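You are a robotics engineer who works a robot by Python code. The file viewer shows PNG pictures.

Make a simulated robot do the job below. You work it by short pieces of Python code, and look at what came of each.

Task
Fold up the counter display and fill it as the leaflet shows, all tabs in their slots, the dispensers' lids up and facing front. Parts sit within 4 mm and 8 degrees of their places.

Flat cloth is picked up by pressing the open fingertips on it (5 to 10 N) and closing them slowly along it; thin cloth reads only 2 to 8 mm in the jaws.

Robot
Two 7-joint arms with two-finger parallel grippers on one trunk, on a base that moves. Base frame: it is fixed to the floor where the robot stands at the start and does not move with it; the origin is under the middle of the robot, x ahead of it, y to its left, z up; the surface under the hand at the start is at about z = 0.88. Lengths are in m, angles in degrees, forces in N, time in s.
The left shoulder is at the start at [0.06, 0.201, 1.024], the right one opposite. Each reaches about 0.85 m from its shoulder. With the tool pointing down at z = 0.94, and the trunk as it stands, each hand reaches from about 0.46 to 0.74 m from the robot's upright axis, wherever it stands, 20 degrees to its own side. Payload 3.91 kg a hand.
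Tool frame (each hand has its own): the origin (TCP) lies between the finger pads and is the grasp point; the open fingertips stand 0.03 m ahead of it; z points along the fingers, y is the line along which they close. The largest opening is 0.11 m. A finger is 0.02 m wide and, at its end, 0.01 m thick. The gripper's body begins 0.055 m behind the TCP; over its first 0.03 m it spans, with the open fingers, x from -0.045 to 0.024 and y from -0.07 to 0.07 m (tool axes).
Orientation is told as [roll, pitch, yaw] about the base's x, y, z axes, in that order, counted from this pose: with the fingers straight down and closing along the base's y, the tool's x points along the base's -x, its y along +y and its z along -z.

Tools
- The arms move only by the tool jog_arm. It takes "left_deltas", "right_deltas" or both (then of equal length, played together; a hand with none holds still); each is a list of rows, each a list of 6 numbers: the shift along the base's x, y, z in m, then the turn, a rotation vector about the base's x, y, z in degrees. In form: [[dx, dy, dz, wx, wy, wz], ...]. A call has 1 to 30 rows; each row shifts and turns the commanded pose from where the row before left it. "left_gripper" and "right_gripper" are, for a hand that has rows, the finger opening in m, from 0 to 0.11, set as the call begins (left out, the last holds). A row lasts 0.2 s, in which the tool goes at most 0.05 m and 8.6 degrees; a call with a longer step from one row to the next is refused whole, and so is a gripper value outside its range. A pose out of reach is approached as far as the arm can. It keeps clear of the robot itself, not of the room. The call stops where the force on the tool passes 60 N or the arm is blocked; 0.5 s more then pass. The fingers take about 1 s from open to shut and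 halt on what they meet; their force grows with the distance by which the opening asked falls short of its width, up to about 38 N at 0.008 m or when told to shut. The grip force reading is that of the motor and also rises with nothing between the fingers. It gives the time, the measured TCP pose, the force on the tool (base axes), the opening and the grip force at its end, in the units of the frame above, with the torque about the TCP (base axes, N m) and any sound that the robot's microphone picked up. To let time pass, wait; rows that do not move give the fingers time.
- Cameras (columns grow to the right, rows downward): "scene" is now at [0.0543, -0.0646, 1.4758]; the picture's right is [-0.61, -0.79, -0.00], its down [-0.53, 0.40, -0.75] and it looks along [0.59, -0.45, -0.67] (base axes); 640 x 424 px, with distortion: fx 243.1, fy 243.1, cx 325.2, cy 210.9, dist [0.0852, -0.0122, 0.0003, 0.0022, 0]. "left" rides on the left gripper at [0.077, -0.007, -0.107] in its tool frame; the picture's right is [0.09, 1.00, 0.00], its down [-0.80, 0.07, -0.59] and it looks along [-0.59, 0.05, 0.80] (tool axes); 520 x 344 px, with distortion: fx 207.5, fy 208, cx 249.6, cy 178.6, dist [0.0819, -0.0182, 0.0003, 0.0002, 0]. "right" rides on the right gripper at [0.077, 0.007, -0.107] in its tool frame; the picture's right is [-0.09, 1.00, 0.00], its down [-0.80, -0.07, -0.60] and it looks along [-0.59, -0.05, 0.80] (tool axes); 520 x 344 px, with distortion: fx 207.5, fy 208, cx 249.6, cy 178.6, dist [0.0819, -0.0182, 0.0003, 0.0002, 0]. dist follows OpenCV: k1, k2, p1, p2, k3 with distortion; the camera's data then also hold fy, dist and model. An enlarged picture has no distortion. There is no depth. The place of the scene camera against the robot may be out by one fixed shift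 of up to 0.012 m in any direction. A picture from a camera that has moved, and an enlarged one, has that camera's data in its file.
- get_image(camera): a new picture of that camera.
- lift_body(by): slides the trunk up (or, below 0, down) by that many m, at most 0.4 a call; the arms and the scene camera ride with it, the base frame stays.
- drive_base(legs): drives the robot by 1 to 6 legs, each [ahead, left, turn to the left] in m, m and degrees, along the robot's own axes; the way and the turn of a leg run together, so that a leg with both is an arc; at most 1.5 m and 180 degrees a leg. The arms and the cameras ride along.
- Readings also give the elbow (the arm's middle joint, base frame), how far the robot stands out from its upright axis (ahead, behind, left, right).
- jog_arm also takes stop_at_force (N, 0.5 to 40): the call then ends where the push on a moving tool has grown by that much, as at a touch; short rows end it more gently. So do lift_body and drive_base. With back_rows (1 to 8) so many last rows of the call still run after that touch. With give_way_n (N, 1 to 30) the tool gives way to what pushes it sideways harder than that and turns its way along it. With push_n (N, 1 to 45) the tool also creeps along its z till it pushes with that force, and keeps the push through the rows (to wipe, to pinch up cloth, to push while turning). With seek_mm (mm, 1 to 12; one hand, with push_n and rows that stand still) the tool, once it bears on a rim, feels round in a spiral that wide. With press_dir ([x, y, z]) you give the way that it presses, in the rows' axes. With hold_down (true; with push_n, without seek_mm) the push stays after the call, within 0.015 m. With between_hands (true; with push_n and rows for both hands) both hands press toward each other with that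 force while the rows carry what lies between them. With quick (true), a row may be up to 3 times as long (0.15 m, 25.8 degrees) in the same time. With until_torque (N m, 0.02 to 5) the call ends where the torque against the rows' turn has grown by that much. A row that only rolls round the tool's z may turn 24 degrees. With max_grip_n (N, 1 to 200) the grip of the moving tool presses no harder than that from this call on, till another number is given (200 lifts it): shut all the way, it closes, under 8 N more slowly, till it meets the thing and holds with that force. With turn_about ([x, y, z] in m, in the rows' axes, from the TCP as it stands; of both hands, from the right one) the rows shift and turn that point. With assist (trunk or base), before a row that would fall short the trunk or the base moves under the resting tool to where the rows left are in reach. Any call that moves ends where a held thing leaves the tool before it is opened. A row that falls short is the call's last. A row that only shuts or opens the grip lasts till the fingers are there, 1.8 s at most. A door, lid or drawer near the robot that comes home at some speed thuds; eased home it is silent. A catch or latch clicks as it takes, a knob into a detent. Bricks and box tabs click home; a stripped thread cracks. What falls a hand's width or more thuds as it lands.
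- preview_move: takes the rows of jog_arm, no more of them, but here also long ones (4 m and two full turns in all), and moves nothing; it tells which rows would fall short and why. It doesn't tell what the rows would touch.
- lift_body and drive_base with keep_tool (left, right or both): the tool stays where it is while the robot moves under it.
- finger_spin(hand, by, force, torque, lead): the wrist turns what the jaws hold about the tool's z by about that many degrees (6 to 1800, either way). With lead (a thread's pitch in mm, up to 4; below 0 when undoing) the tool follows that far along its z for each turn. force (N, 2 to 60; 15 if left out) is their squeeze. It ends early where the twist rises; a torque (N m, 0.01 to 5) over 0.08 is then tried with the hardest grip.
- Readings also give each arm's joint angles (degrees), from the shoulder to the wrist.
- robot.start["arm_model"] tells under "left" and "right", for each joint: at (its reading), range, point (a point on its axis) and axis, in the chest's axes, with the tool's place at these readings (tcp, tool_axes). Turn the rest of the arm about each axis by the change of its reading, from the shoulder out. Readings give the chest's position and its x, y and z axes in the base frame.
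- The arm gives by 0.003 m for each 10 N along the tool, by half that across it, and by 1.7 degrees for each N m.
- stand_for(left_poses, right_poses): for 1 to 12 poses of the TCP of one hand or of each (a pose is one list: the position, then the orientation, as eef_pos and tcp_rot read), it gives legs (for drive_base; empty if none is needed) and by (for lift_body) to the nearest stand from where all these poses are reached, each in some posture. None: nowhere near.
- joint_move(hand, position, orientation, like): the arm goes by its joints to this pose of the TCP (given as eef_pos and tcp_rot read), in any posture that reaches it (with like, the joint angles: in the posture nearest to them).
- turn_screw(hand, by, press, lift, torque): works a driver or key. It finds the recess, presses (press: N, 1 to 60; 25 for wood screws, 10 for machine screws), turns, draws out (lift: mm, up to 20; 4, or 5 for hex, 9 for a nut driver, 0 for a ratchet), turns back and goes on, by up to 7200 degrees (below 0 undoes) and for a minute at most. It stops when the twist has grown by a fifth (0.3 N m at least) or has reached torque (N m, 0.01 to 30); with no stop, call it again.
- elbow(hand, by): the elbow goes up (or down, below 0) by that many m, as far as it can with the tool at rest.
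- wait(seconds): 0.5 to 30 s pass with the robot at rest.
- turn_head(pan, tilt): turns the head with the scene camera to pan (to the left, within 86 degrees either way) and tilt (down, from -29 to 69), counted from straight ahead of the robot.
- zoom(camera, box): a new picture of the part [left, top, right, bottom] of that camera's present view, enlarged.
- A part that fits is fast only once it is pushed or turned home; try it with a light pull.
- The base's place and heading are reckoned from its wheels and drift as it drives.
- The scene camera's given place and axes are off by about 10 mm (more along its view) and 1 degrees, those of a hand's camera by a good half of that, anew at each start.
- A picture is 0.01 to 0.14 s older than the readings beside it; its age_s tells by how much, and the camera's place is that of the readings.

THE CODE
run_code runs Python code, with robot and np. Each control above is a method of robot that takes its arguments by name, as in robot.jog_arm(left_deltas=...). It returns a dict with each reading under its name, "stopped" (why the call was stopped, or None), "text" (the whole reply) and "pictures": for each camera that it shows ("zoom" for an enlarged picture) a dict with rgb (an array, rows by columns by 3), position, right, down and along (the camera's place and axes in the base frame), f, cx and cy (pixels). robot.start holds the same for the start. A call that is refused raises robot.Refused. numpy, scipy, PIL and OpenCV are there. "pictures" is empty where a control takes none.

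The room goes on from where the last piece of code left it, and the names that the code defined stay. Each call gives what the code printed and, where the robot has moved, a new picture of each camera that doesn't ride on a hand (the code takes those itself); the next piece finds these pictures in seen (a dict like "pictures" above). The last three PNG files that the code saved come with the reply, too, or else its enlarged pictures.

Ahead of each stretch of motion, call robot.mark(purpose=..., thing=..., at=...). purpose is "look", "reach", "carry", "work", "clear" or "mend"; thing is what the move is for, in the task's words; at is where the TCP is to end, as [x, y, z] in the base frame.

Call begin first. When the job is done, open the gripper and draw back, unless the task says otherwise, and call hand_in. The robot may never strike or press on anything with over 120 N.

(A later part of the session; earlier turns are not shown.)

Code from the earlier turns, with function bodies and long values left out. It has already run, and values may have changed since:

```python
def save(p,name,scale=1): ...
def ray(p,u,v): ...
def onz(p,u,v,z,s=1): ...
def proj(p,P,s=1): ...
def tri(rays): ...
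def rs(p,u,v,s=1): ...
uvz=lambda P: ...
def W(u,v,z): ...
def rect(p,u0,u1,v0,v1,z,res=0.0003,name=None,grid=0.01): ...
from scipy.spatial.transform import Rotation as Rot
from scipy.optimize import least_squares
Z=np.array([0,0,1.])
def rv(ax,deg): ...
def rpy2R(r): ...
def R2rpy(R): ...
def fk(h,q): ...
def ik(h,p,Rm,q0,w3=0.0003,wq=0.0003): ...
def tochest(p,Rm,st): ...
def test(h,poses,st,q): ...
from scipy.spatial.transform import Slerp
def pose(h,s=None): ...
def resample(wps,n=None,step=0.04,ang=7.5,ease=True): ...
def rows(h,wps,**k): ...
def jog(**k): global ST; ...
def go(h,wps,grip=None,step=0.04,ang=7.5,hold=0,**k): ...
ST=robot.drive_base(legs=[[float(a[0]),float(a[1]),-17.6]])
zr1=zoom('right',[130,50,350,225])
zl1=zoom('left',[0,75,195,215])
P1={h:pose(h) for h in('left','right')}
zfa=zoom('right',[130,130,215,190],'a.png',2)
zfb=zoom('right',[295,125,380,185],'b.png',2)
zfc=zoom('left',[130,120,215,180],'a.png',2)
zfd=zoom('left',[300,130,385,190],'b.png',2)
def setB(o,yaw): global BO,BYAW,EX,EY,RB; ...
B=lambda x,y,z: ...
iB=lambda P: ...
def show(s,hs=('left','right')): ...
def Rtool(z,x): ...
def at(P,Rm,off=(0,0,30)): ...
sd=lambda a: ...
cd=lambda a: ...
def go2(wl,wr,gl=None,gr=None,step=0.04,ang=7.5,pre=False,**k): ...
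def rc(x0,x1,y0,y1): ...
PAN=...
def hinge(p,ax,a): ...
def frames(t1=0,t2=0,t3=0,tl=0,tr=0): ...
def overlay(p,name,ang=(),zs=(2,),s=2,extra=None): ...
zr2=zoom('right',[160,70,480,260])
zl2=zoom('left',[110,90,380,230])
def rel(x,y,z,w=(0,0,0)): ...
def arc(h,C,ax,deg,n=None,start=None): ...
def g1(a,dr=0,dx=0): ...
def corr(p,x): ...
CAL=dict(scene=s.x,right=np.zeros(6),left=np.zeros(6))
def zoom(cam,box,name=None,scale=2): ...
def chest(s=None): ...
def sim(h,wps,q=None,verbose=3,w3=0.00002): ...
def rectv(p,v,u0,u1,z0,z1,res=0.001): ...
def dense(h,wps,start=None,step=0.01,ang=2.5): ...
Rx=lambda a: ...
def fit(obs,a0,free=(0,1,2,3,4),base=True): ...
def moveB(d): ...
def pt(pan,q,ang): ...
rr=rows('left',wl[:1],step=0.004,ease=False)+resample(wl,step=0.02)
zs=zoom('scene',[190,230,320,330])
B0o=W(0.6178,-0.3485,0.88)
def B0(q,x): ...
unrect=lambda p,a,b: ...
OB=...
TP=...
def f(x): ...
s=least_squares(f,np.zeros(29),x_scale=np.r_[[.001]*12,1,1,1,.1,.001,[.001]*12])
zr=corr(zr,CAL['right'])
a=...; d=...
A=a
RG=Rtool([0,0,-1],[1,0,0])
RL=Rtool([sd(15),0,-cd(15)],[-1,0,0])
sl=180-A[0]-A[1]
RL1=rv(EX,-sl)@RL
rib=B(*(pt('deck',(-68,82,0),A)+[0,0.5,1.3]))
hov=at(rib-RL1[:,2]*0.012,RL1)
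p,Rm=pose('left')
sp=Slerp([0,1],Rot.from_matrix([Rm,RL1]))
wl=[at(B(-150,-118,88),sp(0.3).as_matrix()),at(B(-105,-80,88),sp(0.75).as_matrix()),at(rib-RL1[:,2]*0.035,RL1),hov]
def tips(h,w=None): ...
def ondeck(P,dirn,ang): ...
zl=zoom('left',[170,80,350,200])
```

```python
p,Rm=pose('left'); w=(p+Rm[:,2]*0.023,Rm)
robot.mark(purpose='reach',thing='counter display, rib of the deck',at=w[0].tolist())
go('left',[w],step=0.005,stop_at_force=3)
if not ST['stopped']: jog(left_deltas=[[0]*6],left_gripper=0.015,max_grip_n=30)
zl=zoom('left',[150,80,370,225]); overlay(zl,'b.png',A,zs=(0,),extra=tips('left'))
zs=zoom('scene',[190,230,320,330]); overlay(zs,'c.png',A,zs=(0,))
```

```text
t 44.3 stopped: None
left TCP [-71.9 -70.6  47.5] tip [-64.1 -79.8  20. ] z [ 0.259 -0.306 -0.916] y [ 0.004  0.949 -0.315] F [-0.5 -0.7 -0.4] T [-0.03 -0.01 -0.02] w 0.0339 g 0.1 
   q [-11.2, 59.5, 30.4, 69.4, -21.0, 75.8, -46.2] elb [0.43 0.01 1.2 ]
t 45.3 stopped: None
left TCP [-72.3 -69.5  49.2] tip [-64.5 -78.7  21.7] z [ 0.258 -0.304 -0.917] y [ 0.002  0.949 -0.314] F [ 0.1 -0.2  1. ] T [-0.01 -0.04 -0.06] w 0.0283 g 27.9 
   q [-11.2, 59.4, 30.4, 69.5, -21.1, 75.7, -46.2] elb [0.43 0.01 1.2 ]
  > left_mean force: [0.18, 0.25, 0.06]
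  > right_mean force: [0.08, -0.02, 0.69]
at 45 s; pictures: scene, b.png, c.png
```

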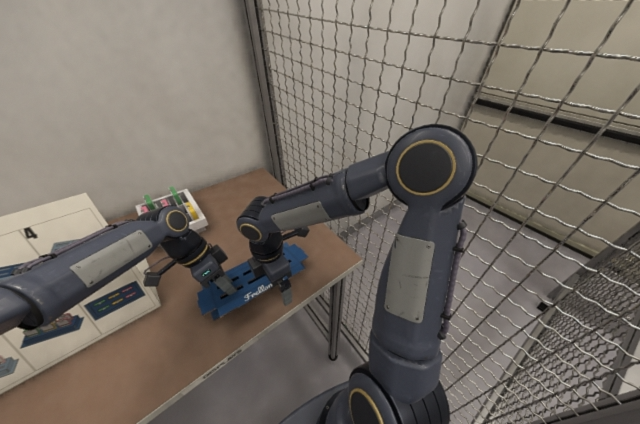

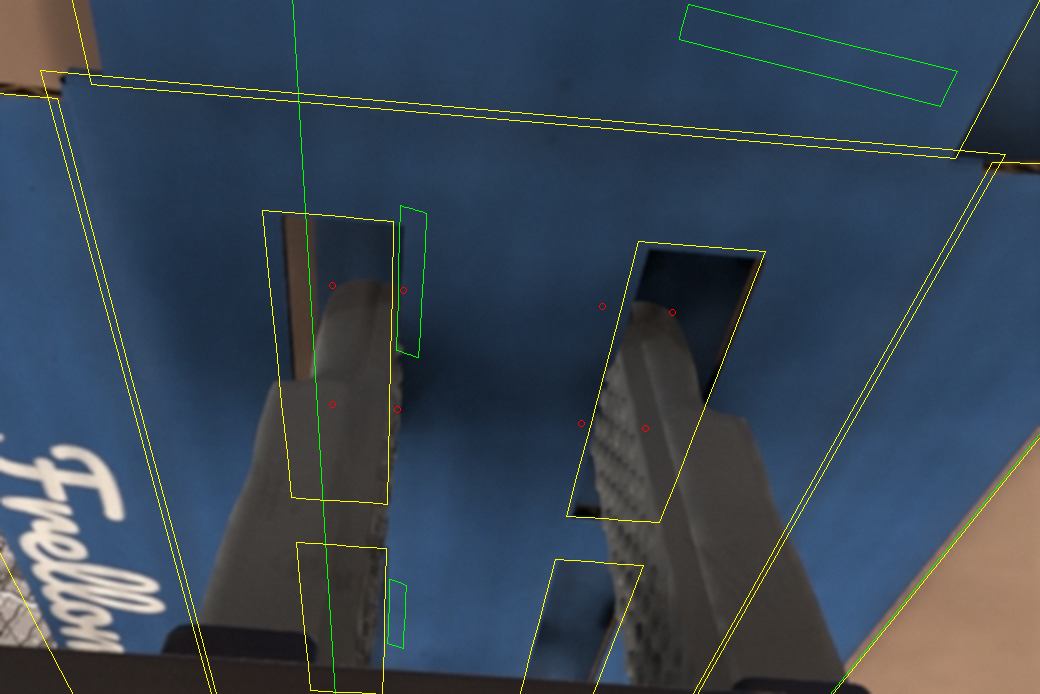

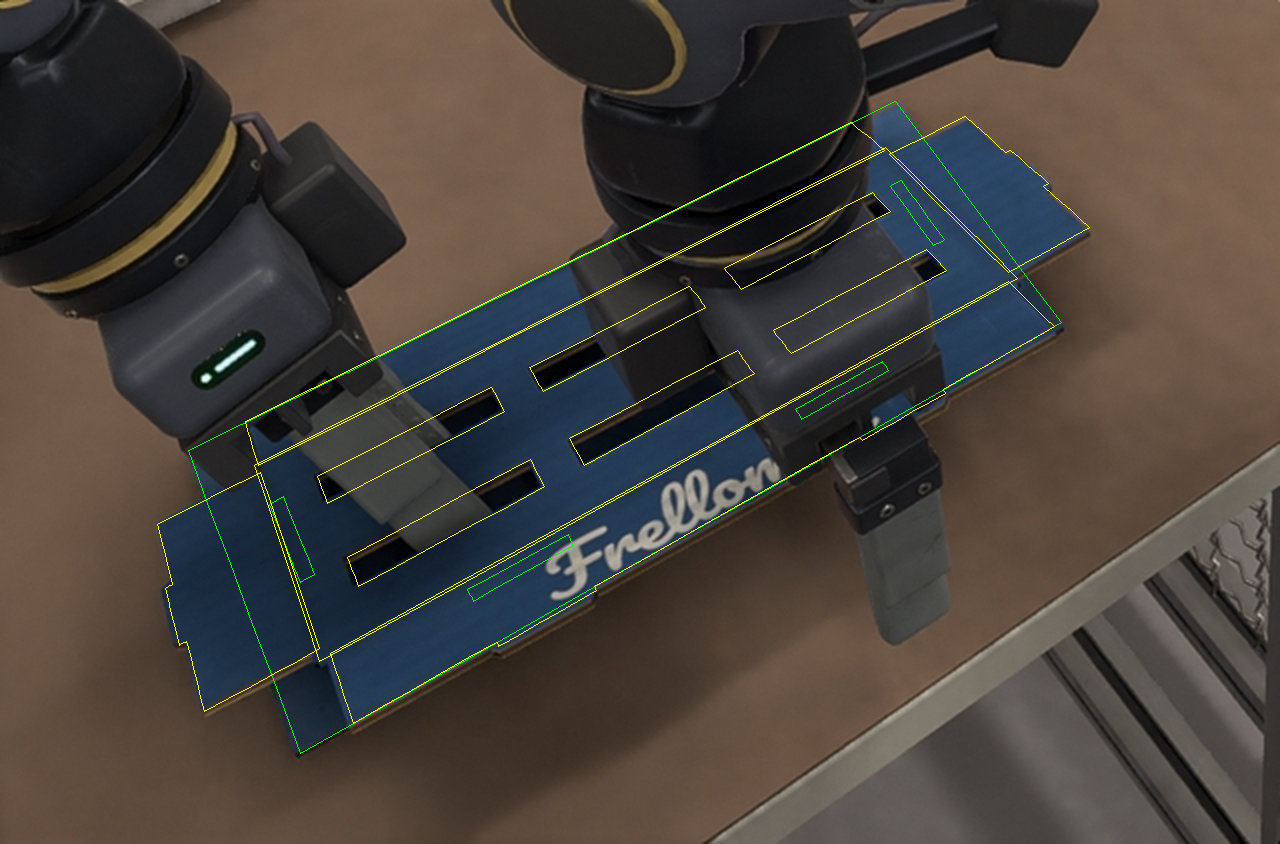

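```python
GL=pose('left')
RS=rv(EX,-22)@RG; OFE=(0,10,30)
p,Rm=pose('right'); sp=Slerp([0,1],Rot.from_matrix([Rm,RS]))
wr=[at(B(36,-140,78),RG),at(B(50,-90,88),sp(0.25).as_matrix()),at(B(48,-15,65),sp(0.8).as_matrix()),at(B(38,-4,28),RS,OFE),at(B(36,-4,10),RS,OFE)]
sim('right',dense('right',wr),verbose=6)
print(robot.preview_move(right_deltas=rows('right',wr))['text'])
robot.mark(purpose='mend',thing='counter display, foot of the back wall',at=wr[-1][0].tolist())
rr=rows('right',wr,step=0.025)
jog(right_deltas=rr[:2]); jog(right_deltas=rr[2:],right_gripper=0.0)
zr=zoom('right',[140,40,400,220]); overlay(zr,'a.png',A,zs=(0,),extra=tips('right',0.0001))
zs=zoom('scene',[190,230,320,330]); overlay(zs,'c.png',A,zs=(0,))
p,Rm=pose('right'); print('edge',iB(p+Rm@np.array(OFE)/1000))
```

```text
0 [ 10.  20.  26. 112. -33.  60. -54.] err 0.000 0.0 elbow [ 0.245 -0.524  1.316]
6 [ 10.  21.  26. 102. -29.  70. -59.] err 0.000 0.0 elbow [ 0.249 -0.524  1.314]
12 [  9.  33.  24.  84. -29.  82. -64.] err 0.000 0.0 elbow [ 0.313 -0.52   1.281]
18 [  6.  48.  21.  63. -30.  95. -68.] err 0.000 0.0 elbow [ 0.381 -0.5    1.229]
24 [  5.  57.  20.  56. -30.  95. -69.] err 0.000 0.0 elbow [ 0.416 -0.486  1.186]
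every row is in reach
t 46.2 stopped: None
right TCP [  34.1 -139.8  101.1] tip [  34.  -139.8   71.1] z [-0.003 -0.    -1.   ] y [ 0.005 -1.    -0.   ] F [-0.1 -0.4 -0.7] T [0.02 0.02 0.01] w 0.1099 g 0.0 
   q [9.7, 16.8, 27.0, 109.9, -29.8, 64.4, -55.5] elb [ 0.23 -0.52  1.32]
t 48.4 stopped: None
right TCP [38.1 21.  42.4] tip [38.3 10.3 14.4] z [ 0.004 -0.357 -0.934] y [-0.004 -0.934  0.357] F [ 3.   8.2 20.9] T [ 0.8  -0.06 -0.03] w 0.0578 g 0.1 
   q [4.8, 56.8, 20.1, 55.1, -30.8, 95.5, -69.0] elb [ 0.41 -0.49  1.19]
edge [38.2407  0.9785 17.9416]
at 50 s; pictures: scene, a.png, c.png
```

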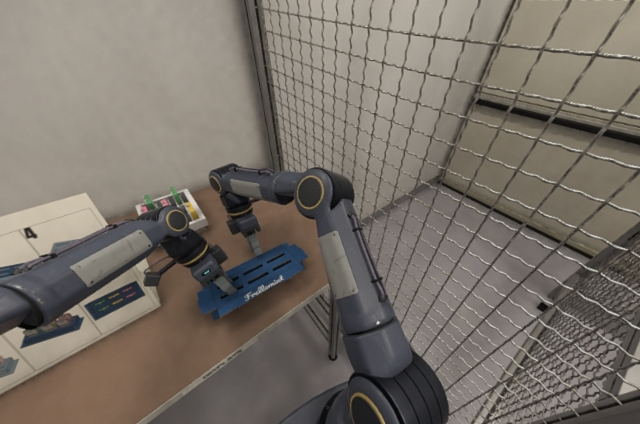

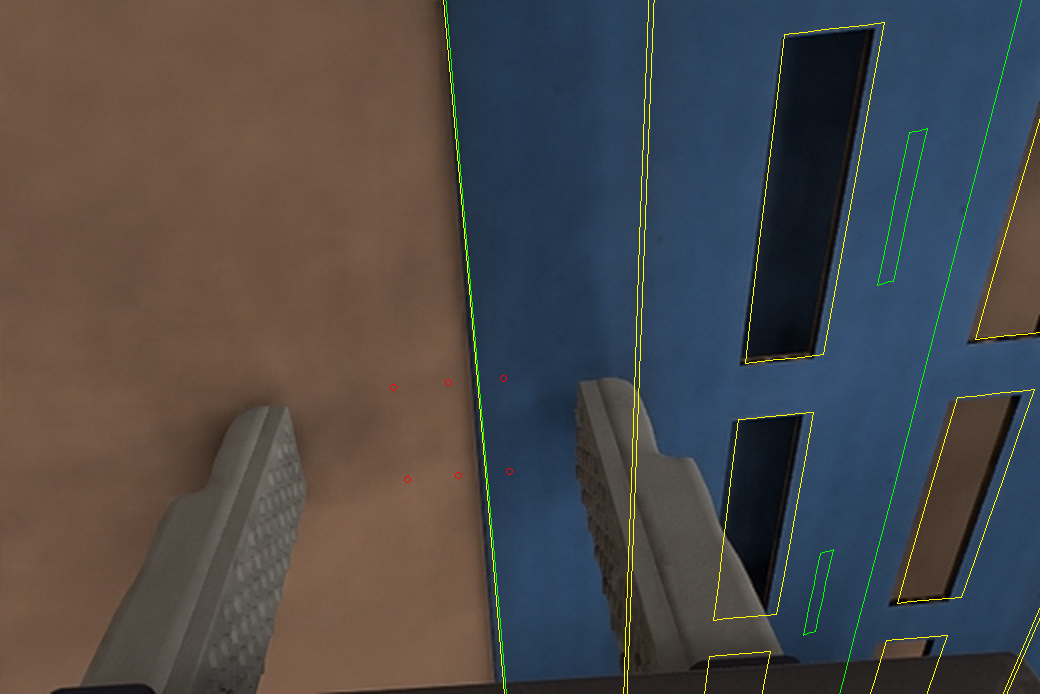

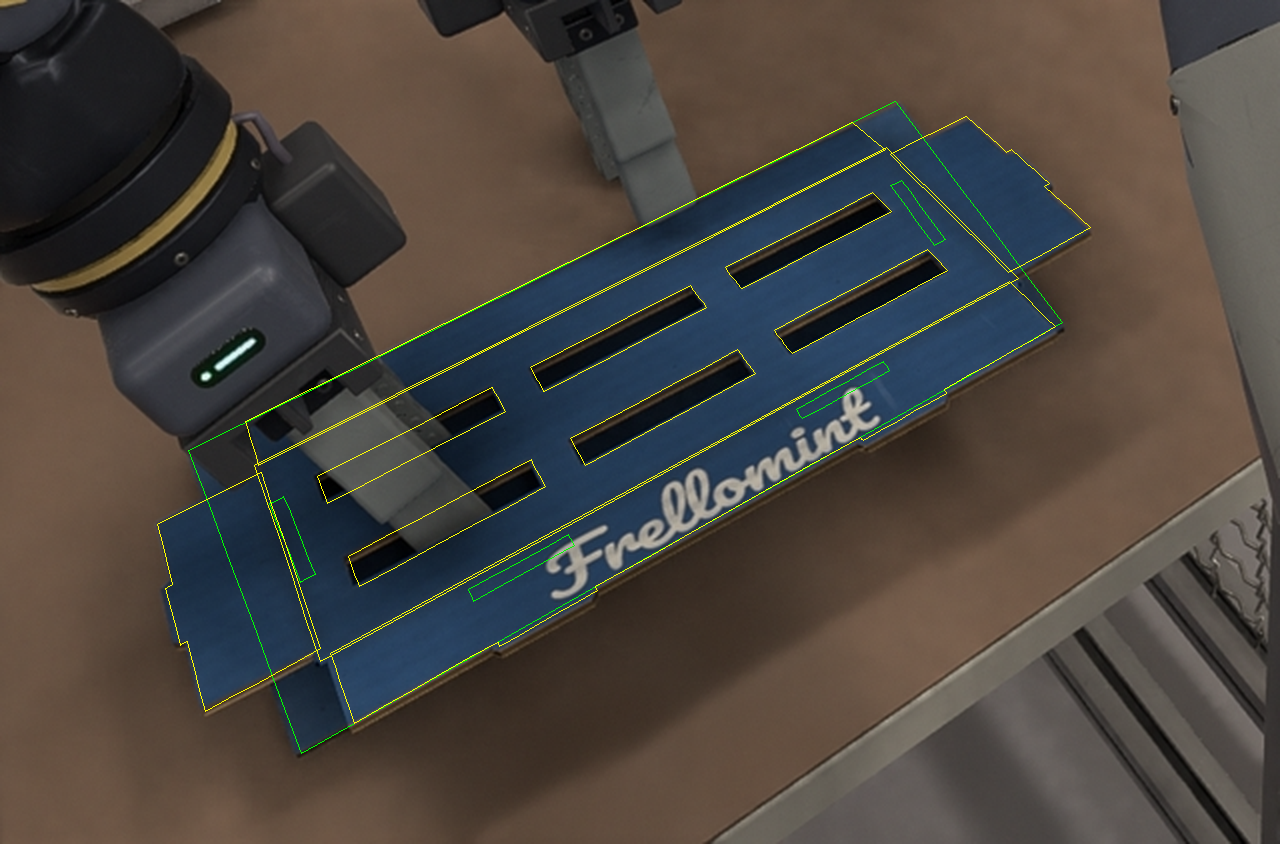

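```python
jog(right_deltas=[rel(0,0,6),rel(0,0,5)]+[[0]*6]*3,right_gripper=0.0,max_grip_n=200)
p,Rm=pose('right'); print('edge',iB(p+Rm@np.array(OFE)/1000))
if ST['right_gripper_width']<0.003:
    go('right',[at(B(36,-4,8.5),RS,OFE)],step=0.004,stop_at_force=3)
p,Rm=pose('right'); print('edge',iB(p+Rm@np.array(OFE)/1000)); show(ST,['left'])
zr=zoom('right',[140,40,400,220]); overlay(zr,'a.png',A,zs=(0,),extra=tips('right',0.0001))
```

```text
t 51.8 stopped: None
right TCP [36.2 17.3 44. ] tip [36.3  5.9 16.2] z [ 0.002 -0.379 -0.925] y [-0.001 -0.925  0.379] F [ 0.2 -0.7 -0.2] T [-0.02 -0.02  0.01] w 0.0001 g 0.3 
   q [4.8, 56.6, 20.2, 55.2, -30.0, 96.9, -69.1] elb [ 0.41 -0.49  1.19]
  > left_mean force: [-0.27, 0.1, 0.1]
  > right_mean force: [-0.28, -0.1, -0.22]
edge [36.2791 -3.3278 20.0383]
t 52.9 stopped: None
right TCP [34.5 16.9 33.3] tip [34.5  5.5  5.5] z [ 0.002 -0.379 -0.925] y [-0.001 -0.925  0.379] F [ 0.2 -0.2  0.2] T [ 0.02  0.01 -0.05] w 0.0001 g 0.6 
   q [5.1, 57.3, 20.0, 55.9, -30.2, 95.4, -69.0] elb [ 0.41 -0.49  1.19]
edge [34.5246 -3.7769  9.3383]
t 52.9 stopped: None
left TCP [-72.2 -69.3  49.2] tip [-64.5 -78.5  21.7] z [ 0.258 -0.307 -0.916] y [ 0.003  0.948 -0.317] F [-0.3  0.4  0.8] T [-0.03  0.02  0.  ] w 0.0283 g 28.5 
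   q [-11.2, 59.4, 30.5, 69.5, -21.0, 75.8, -46.2] elb [0.43 0.01 1.2 ]
at 53 s; pictures: scene, a.png
```

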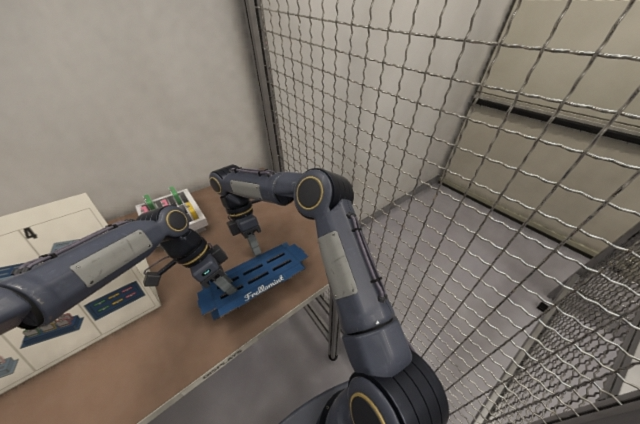

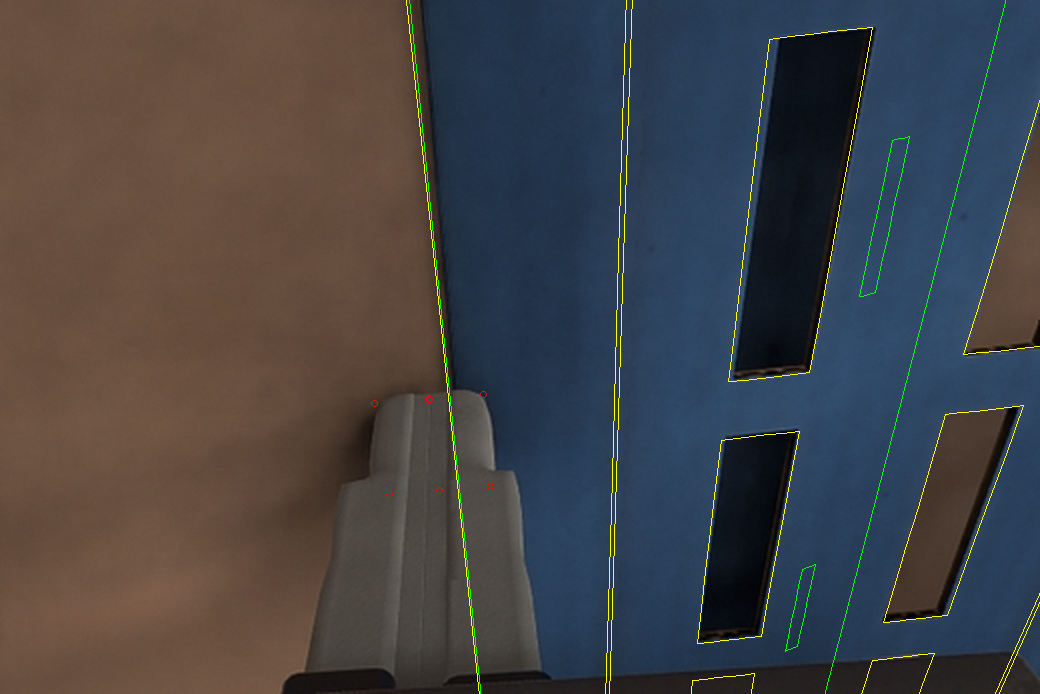

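```python
C2o=B(*(pt('deck',(0,32,1),A)+[0,0.5,1.3])); AB0=A[0]+A[1]
def lp(y2,z2,ab,dx=0):
    Rr=rv(EX,ab-AB0); return (B(dx,y2,z2)+Rr@(GL[0]-C2o),Rr@GL[1])
def shear(t1,ab):
    y1=min(-3.8-(1.2+8.1*cd(t1))/sd(t1),1.5)-0.5; return lp(y1+32*cd(t1),2.2+32*sd(t1),ab)
wl=[shear(t,AB0) for t in np.arange(150,89,-5)]
robot.mark(purpose='work',thing='counter display, stand the back wall upright',at=wl[-1][0].tolist())
go('left',wl,step=0.004,hold=3,stop_at_force=12); show(ST,['right'])
zr=zoom('right',[140,40,400,220]); overlay(zr,'a.png',(90,72),zs=(0,))
zs=zoom('scene',[190,225,320,325]); overlay(zs,'c.png',(90,72),zs=(0,))
zl=zoom('left',[110,20,430,230]); overlay(zl,'b.png',(90,72),zs=(0,))
```

```text
t 55.5 stopped: None
left TCP [-72.6 -48.9  67.8] tip [-64.6 -58.4  40.5] z [ 0.266 -0.315 -0.911] y [ 0.022  0.947 -0.321] F [-3.9 -5.8  2.9] T [-0.24 -0.37 -0.46] w 0.0283 g 28.2 
   q [-12.2, 61.0, 30.8, 61.9, -20.5, 81.7, -48.7] elb [0.43 0.   1.2 ]
  > left_mean force: [-5.04, 5.7, 2.77]
  > right_mean force: [4.98, -5.83, -0.21]
t 55.5 stopped: None
right TCP [36.7 18.4 34.5] tip [36.7  7.5  6.6] z [ 0.001 -0.365 -0.931] y [-0.006 -0.931  0.365] F [ 4.2  6.3 -0.3] T [ 0.17 -0.09  0.06] w 0.0001 g 0.5 
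   q [5.1, 57.1, 19.9, 56.1, -30.5, 94.8, -68.8] elb [ 0.41 -0.49  1.19]
  > left_mean force: [-5.04, 5.7, 2.77]
  > right_mean force: [4.98, -5.83, -0.21]
at 56 s; pictures: scene, a.png, c.png, b.png
```

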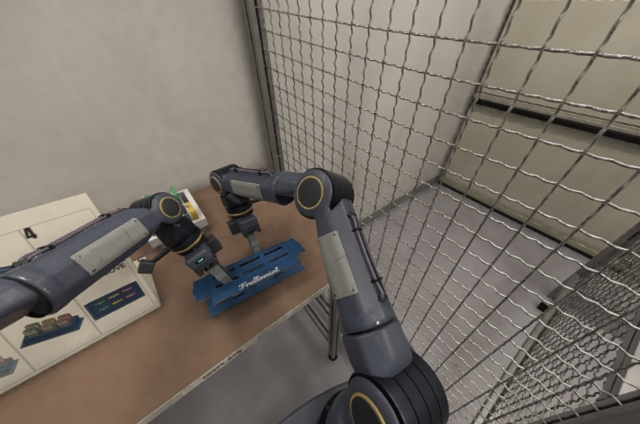

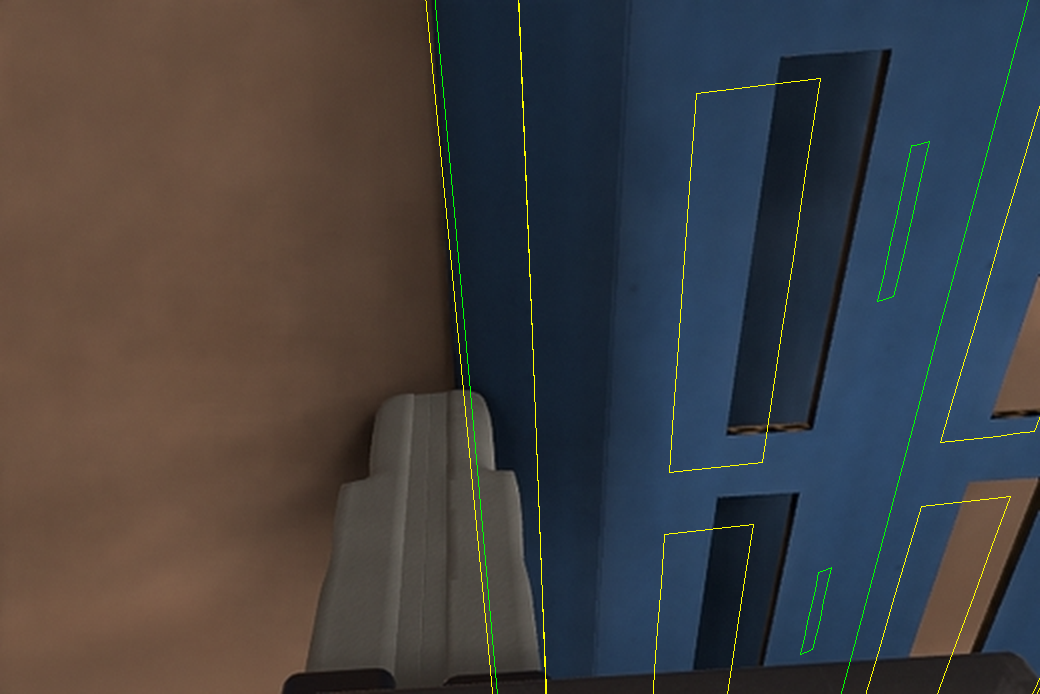

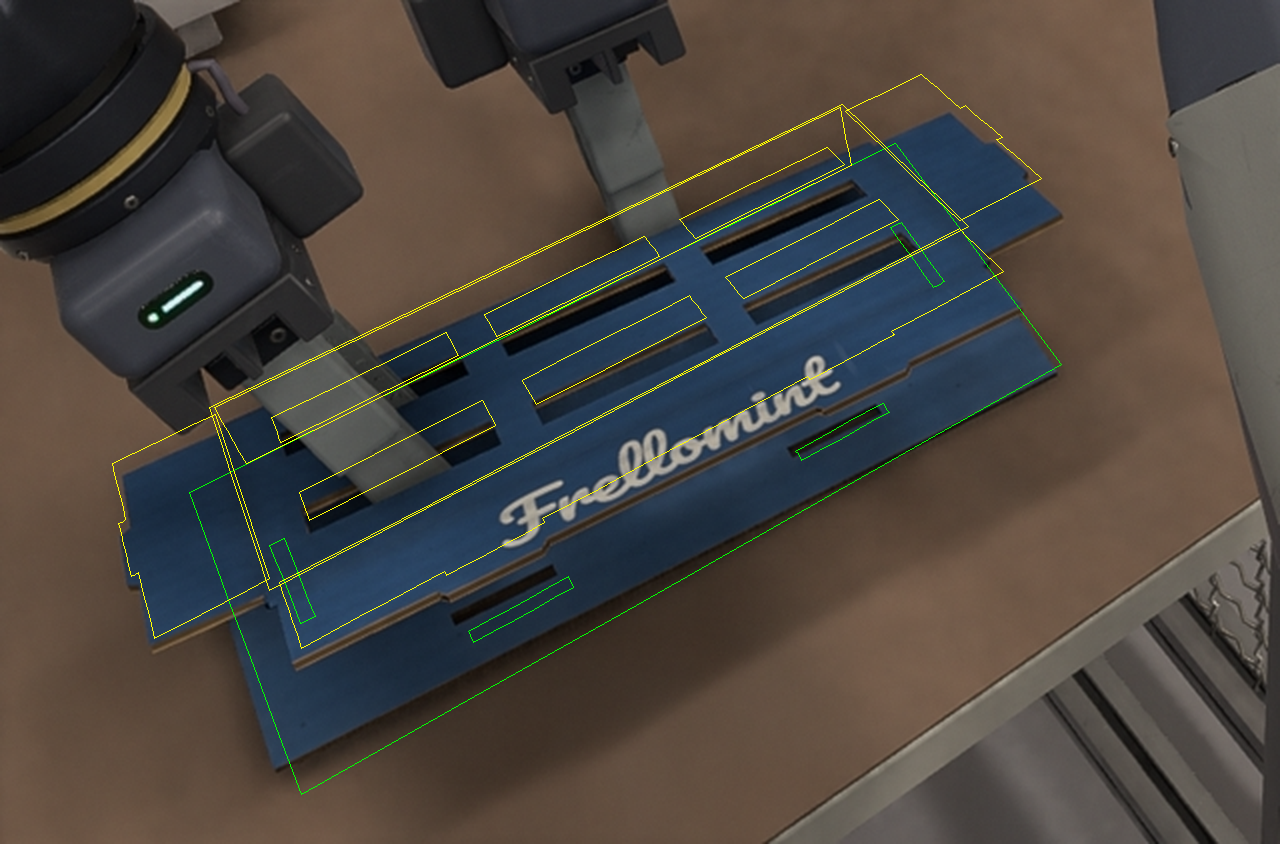

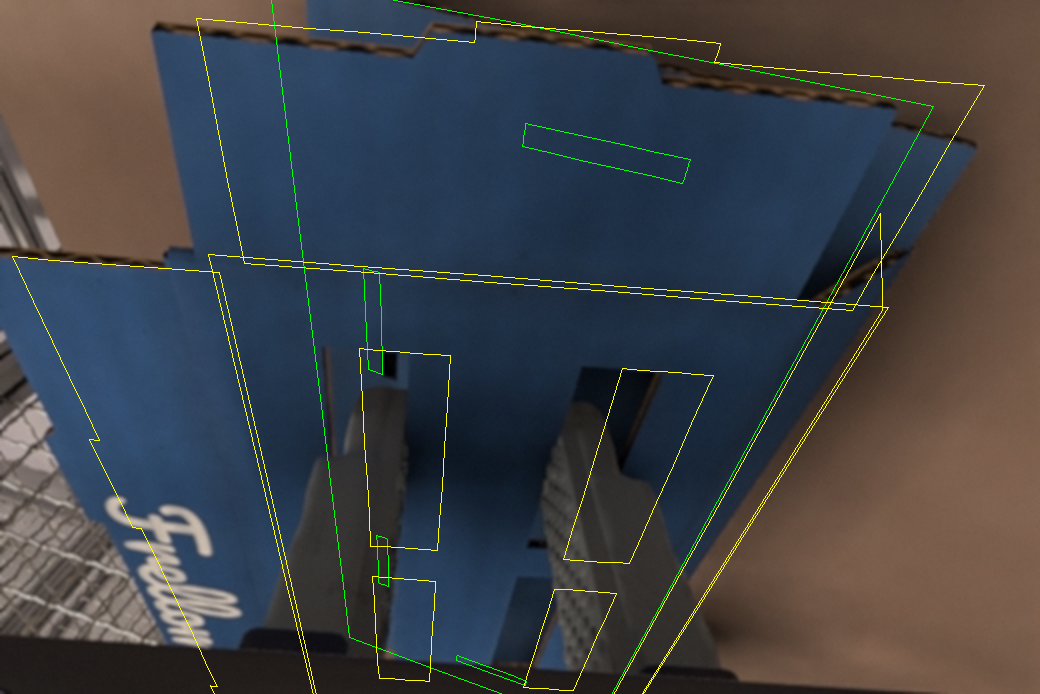

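```python
SC=0.993
PAN['deck']=[rc(-111,111,31,133)]+[rc(x-27.7,x+27.7,y-7.2,y+7.2) for x in(-68,0,68) for y in(60,104)]
PAN['right']=[[(110,36.4),(141,36.4),(141,68),(143.3,70),(143.3,94),(141,96),(141,127.6),(110,127.6)]]; PAN['left']=[[(-x,y) for x,y in PAN['right'][0]]]
def Tb(b):
    T=np.eye(4); T[:3,:3]=Rot.from_rotvec(np.radians(b[3:6])).as_matrix()*SC; T[:3,3]=b[:3]; return T
def frames(t1=0,t2=0,t3=0,tl=0,tr=0,*b):
    F=dict(base=Tb(np.array(b if len(b) else [0]*6,float))); F['back']=F['base']@hinge([0,0,1.2],[1,0,0],t1); F['deck']=F['back']@hinge([0,32,1.2],[1,0,0],t2)
    F['front']=F['deck']@hinge([0,132,1.2],[1,0,0],t3); F['left']=F['deck']@hinge([-110,0,1.2],[0,1,0],tl); F['right']=F['deck']@hinge([110,0,1.2],[0,-1,0],tr); return F
def fit(obs,a0,free=range(11)):
    a0=np.array(list(a0)+[0]*(11-len(a0)),float); free=list(free)
    def f(x):
        a=a0.copy(); a[free]=x; F=frames(*a); res=[]
        for p,pan,q,uv in obs:
            P=B(*(F[pan]@np.r_[q,1])[:3]); res+=list((proj(p,P,2)[0]-uv)/(2*p['f']/(1000*(P-p['position'])@p['along'])))
        return np.r_[res,0.002*(x-a0[free])]
    s=least_squares(f,a0[free]+0.01); a=a0.copy(); a[free]=s.x
    print('angles',np.round(a[:5],1),'base',np.round(a[5:],2),'res mm',np.round(s.fun[:2*len(obs)],1)); return a
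A1=fit([(zs,'base',(-128,-119,2.4),(276,766)),(zs,'base',(128,-119,2.4),(1056,372)),(zs,'front',(-108,163,0),(292,660)),(zs,'front',(108,163,0),(1018,311)),(zs,'left',(-141,127.6,0),(153,645)),(zs,'left',(-141,36.4,0),(122,476)),(zs,'right',(141,36.4,0),(950,114)),(zs,'right',(141,127.6,0),(1061,213)),(zs,'deck',(40.3,52.8,0),(703,254)),(zs,'deck',(95.7,52.8,0),(854,181)),
(zr,'deck',(95.7,52.8,0),(779,57)),(zr,'deck',(95.7,67.2,0),(891,48)),(zr,'deck',(40.3,52.8,0),(727,437)),(zr,'deck',(40.3,67.2,0),(812,430)),
(zl,'left',(-141,127.6,0),(152,29)),(zl,'left',(-141,36.4,0),(897,109)),(zl,'base',(-128,0,2.4),(977,147)),(zl,'deck',(-95.7,67.2,0),(581,366)),(zl,'deck',(-95.7,52.8,0),(663,373)),(zl,'deck',(-95.7,111.2,0),(323,346))],(112,50),free=[0,1,5,6,7,8,9,10])
overlay(zs,'c.png',A1,zs=(0,))
for X in(-110,36,110): print('c1',pt('base',(X,0,1.2),A1),'c2',pt('deck',(X,32,1.2),A1))
```

```text
angles [119.   42.1   0.    0.    0. ] base [ 2.03  2.43  0.26 -1.41  1.26 -2.38] res mm [ 0.9 -0.7 -0.3  0.1  1.7 -0.6  0.1 -1.   0.6 -0.5  1.9 -0.6 -0.1  0.6  0.   1.4 -0.5 -1.3 -0.7  0.9  0.4  0.9  0.2  1.   0.4 -0.1  0.5  0.2 -0.2 -0.7  1.7
 -0.7 -0.3 -0.2 -0.2 -0.1 -0.2 -0.2 -0.3  0.1]
c1 [-107.0566    7.0205    3.7968] c2 [-107.0636   -7.6728   31.9716]
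c1 [37.7616  0.9721  0.6785] c2 [ 37.7547 -13.7211  28.8533]
c1 [111.1626  -2.0935  -0.9021] c2 [111.1557 -16.7868  27.2728]
at 56 s; pictures: c.png
```

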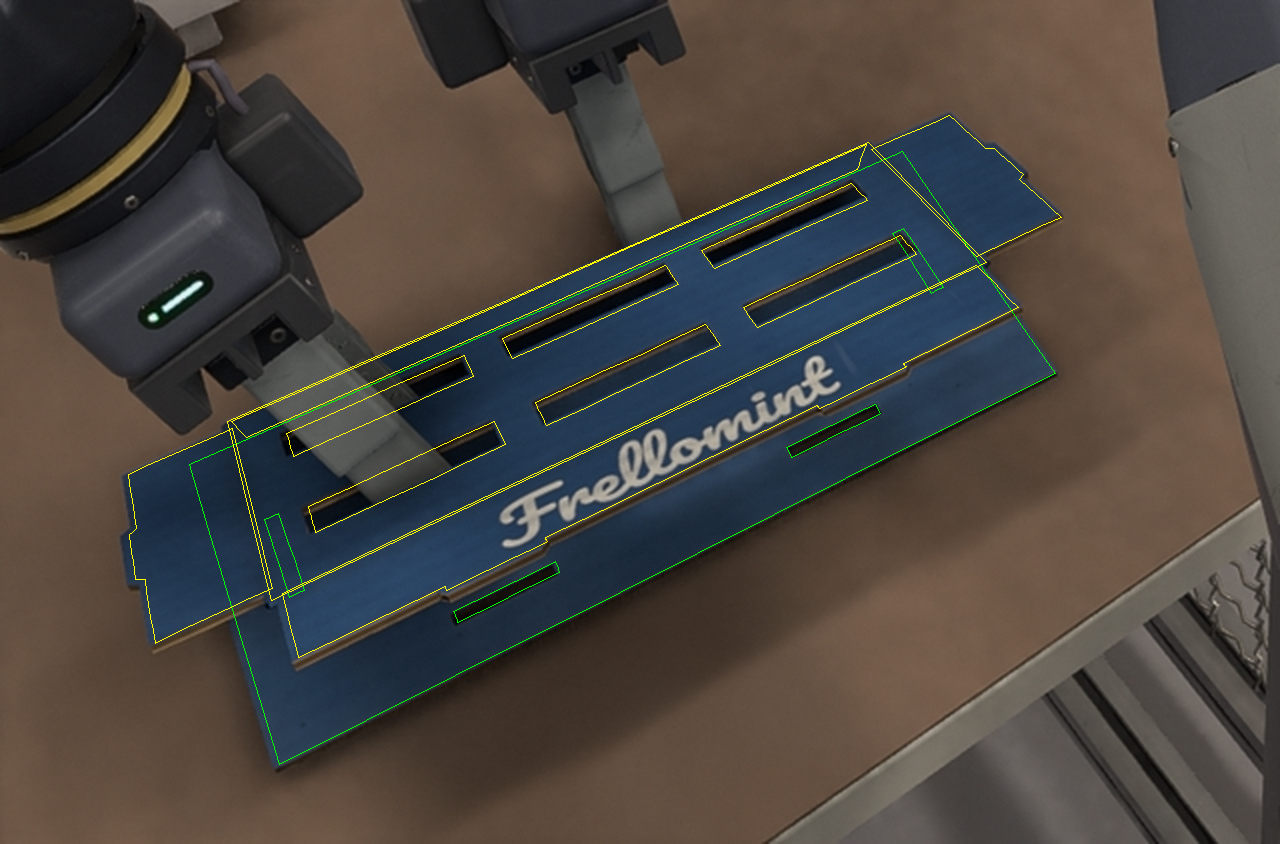

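```python
robot.mark(purpose='work',thing='counter display, stand the back wall upright',at=(pose('left')[0]+EY*0.015).tolist())
jog(left_deltas=[rel(0.4,3,0.1)]*5+[[0]*6]*3,stop_at_force=10); show(ST,['right'])
A2=A1.copy(); A2[:2]=(90,71); A2[6]=0
zr=zoom('right',[140,20,400,220]); overlay(zr,'a.png',A2,zs=(0,))
zs=zoom('scene',[190,225,320,325]); overlay(zs,'c.png',A2,zs=(0,))
zl=zoom('left',[110,10,430,230]); overlay(zl,'b.png',A2,zs=(0,))
```

```text
t 57.3 stopped: None
left TCP [-70.4 -33.8  67.9] tip [-62.6 -43.   40.4] z [ 0.261 -0.306 -0.915] y [ 0.009  0.949 -0.315] F [-2.3 -2.2  2.6] T [-0.13 -0.18 -0.18] w 0.0283 g 27.6 
   q [-13.2, 63.1, 30.1, 56.9, -21.0, 83.8, -49.3] elb [ 0.43 -0.01  1.19]
  > left_mean force: [-2.07, 4.54, 2.79]
  > right_mean force: [2.01, -4.57, -1.77]
t 57.3 stopped: None
right TCP [36.6 17.2 31.8] tip [36.6  6.2  3.9] z [ 0.002 -0.367 -0.93 ] y [-0.005 -0.93   0.366] F [ 3.5  3.  -0.5] T [ 0.1  -0.08  0.01] w 0.0001 g 0.3 
   q [5.2, 57.0, 19.9, 56.4, -30.5, 94.7, -68.8] elb [ 0.41 -0.49  1.19]
  > left_mean force: [-2.07, 4.54, 2.79]
  > right_mean force: [2.01, -4.57, -1.77]
at 57 s; pictures: scene, a.png, c.png, b.png
```

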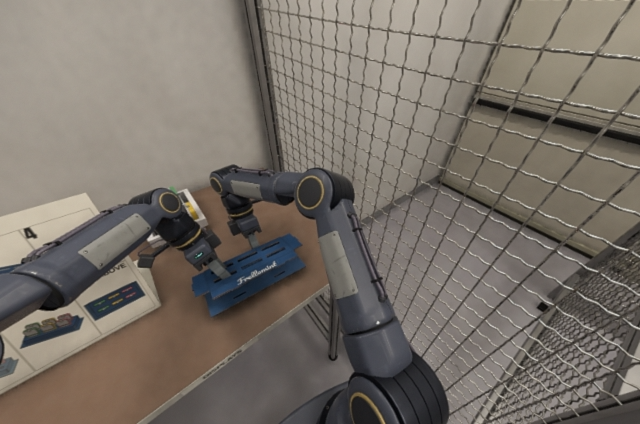

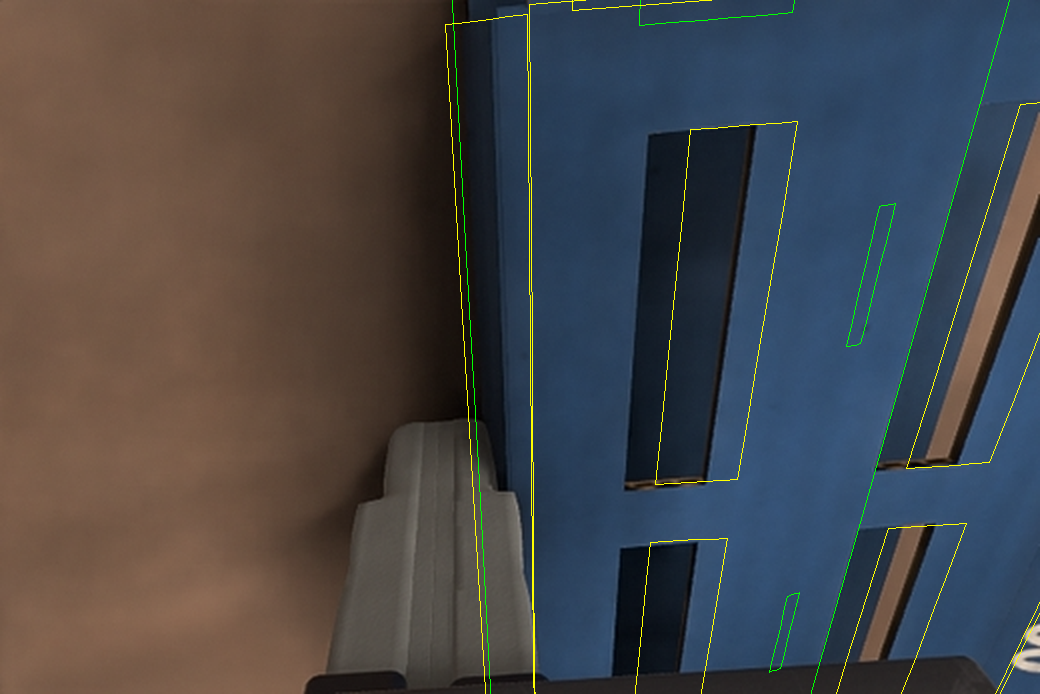

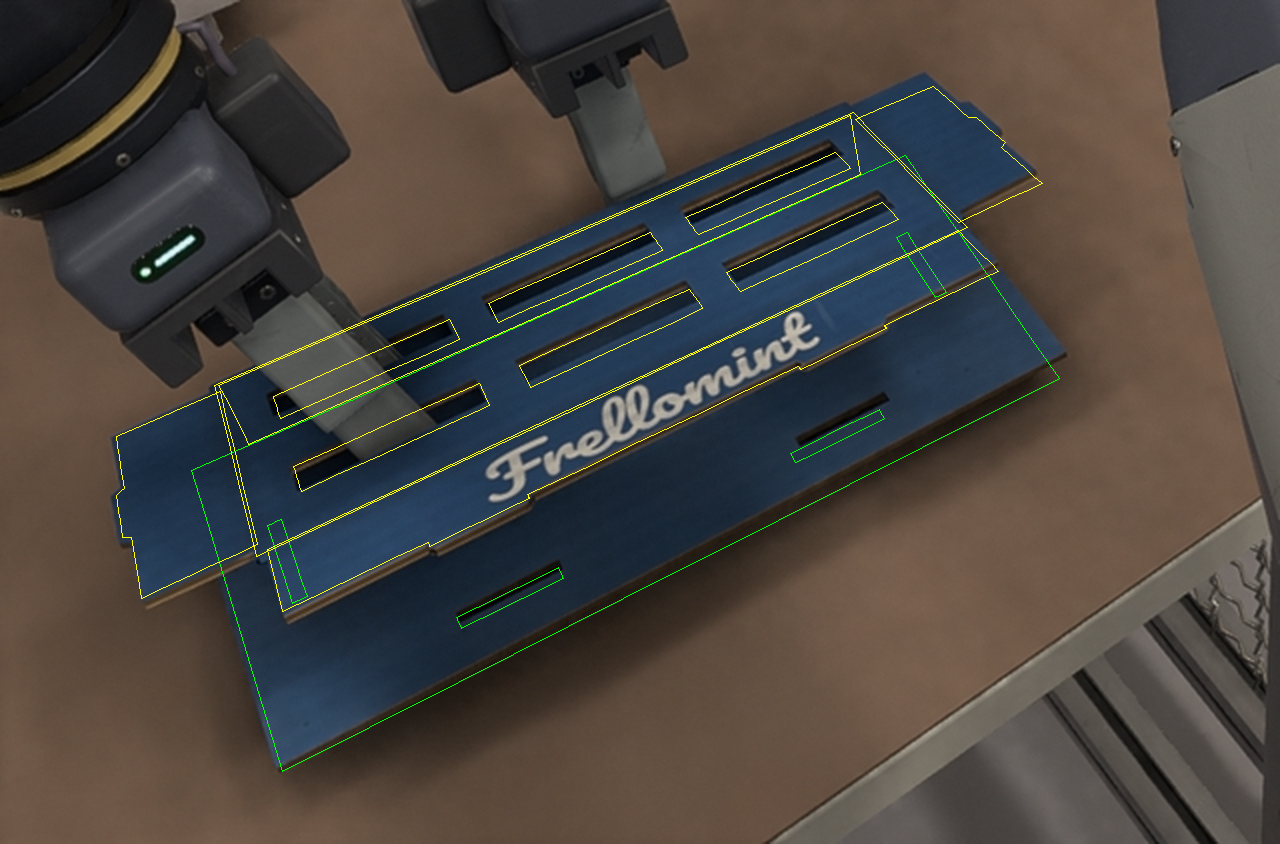

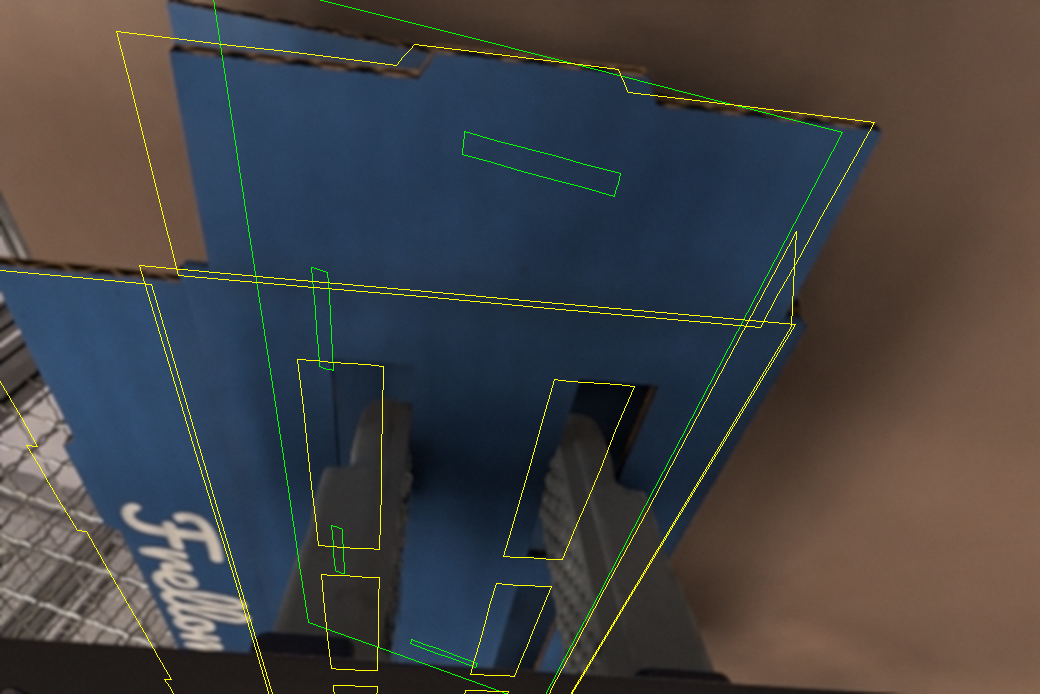

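```python
A2=fit([(zs,'base',(-128,-119,2.4),(276,765)),(zs,'base',(128,-119,2.4),(1066,352)),(zs,'front',(-108,163,0),(284,615)),(zs,'front',(108,163,0),(996,261)),(zs,'left',(-141,127.6,0),(145,602)),(zs,'left',(-141,36.4,0),(113,435)),(zs,'right',(141,36.4,0),(925,73)),(zs,'right',(141,127.6,0),(1035,177)),(zs,'deck',(40.3,52.8,0),(683,209)),(zs,'deck',(95.7,52.8,0),(833,140)),
(zr,'deck',(95.7,52.8,0),(648,135)),(zr,'deck',(95.7,67.2,0),(757,126)),(zr,'deck',(40.3,52.8,0),(624,491)),(zr,'deck',(40.3,96.8,0),(876,471)),(zr,'deck',(111,31,0),(497,6)),
(zl,'left',(-141,127.6,0),(170,50)),(zl,'left',(-141,36.4,0),(879,129)),(zl,'deck',(-111,31,0),(805,320)),(zl,'deck',(-95.7,67.2,0),(579,380)),(zl,'deck',(-95.7,52.8,0),(657,386)),(zl,'deck',(-95.7,111.2,0),(331,361))],(88,74),free=[0,1,5,6,7,8,9,10])
for X in(-110,36,110): print('c1',pt('base',(X,0,1.2),A2),'c2',pt('deck',(X,32,1.2),A2))
overlay(zs,'c.png',A2,zs=(0,))
zr=zoom('right',[130,0,400,120]); overlay(zr,'a.png',A2,zs=(0,))
```

```text
angles [75.7 93.9  0.   0.   0. ] base [ 2.3  -7.18  1.8  -8.83  0.74 -1.66] res mm [ 0.9 -0.5  0.5 -0.1  1.4 -1.  -0.6  0.7  0.7 -1.   1.3 -0.4  0.3  0.5  0.3 -1.1 -0.6  0.  -1.2  0.8  0.7 -0.3  0.6 -0.4  0.8 -0.6  0.4 -0.6 -1.3  0.2 -1.2
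 -2.   2.3 -1.   1.8  0.6 -0.6 -0.4 -0.4 -0.2 -1.2 -0.9]
c1 [-106.8541   -3.74      4.1455] c2 [-106.1704    8.733    33.3632]
c1 [38.0511 -8.0662  2.6016] c2 [38.7348  4.4067 31.8192]
c1 [111.4962 -10.259    1.819 ] c2 [112.1799   2.214   31.0367]
at 57 s; pictures: c.png, a.png
```

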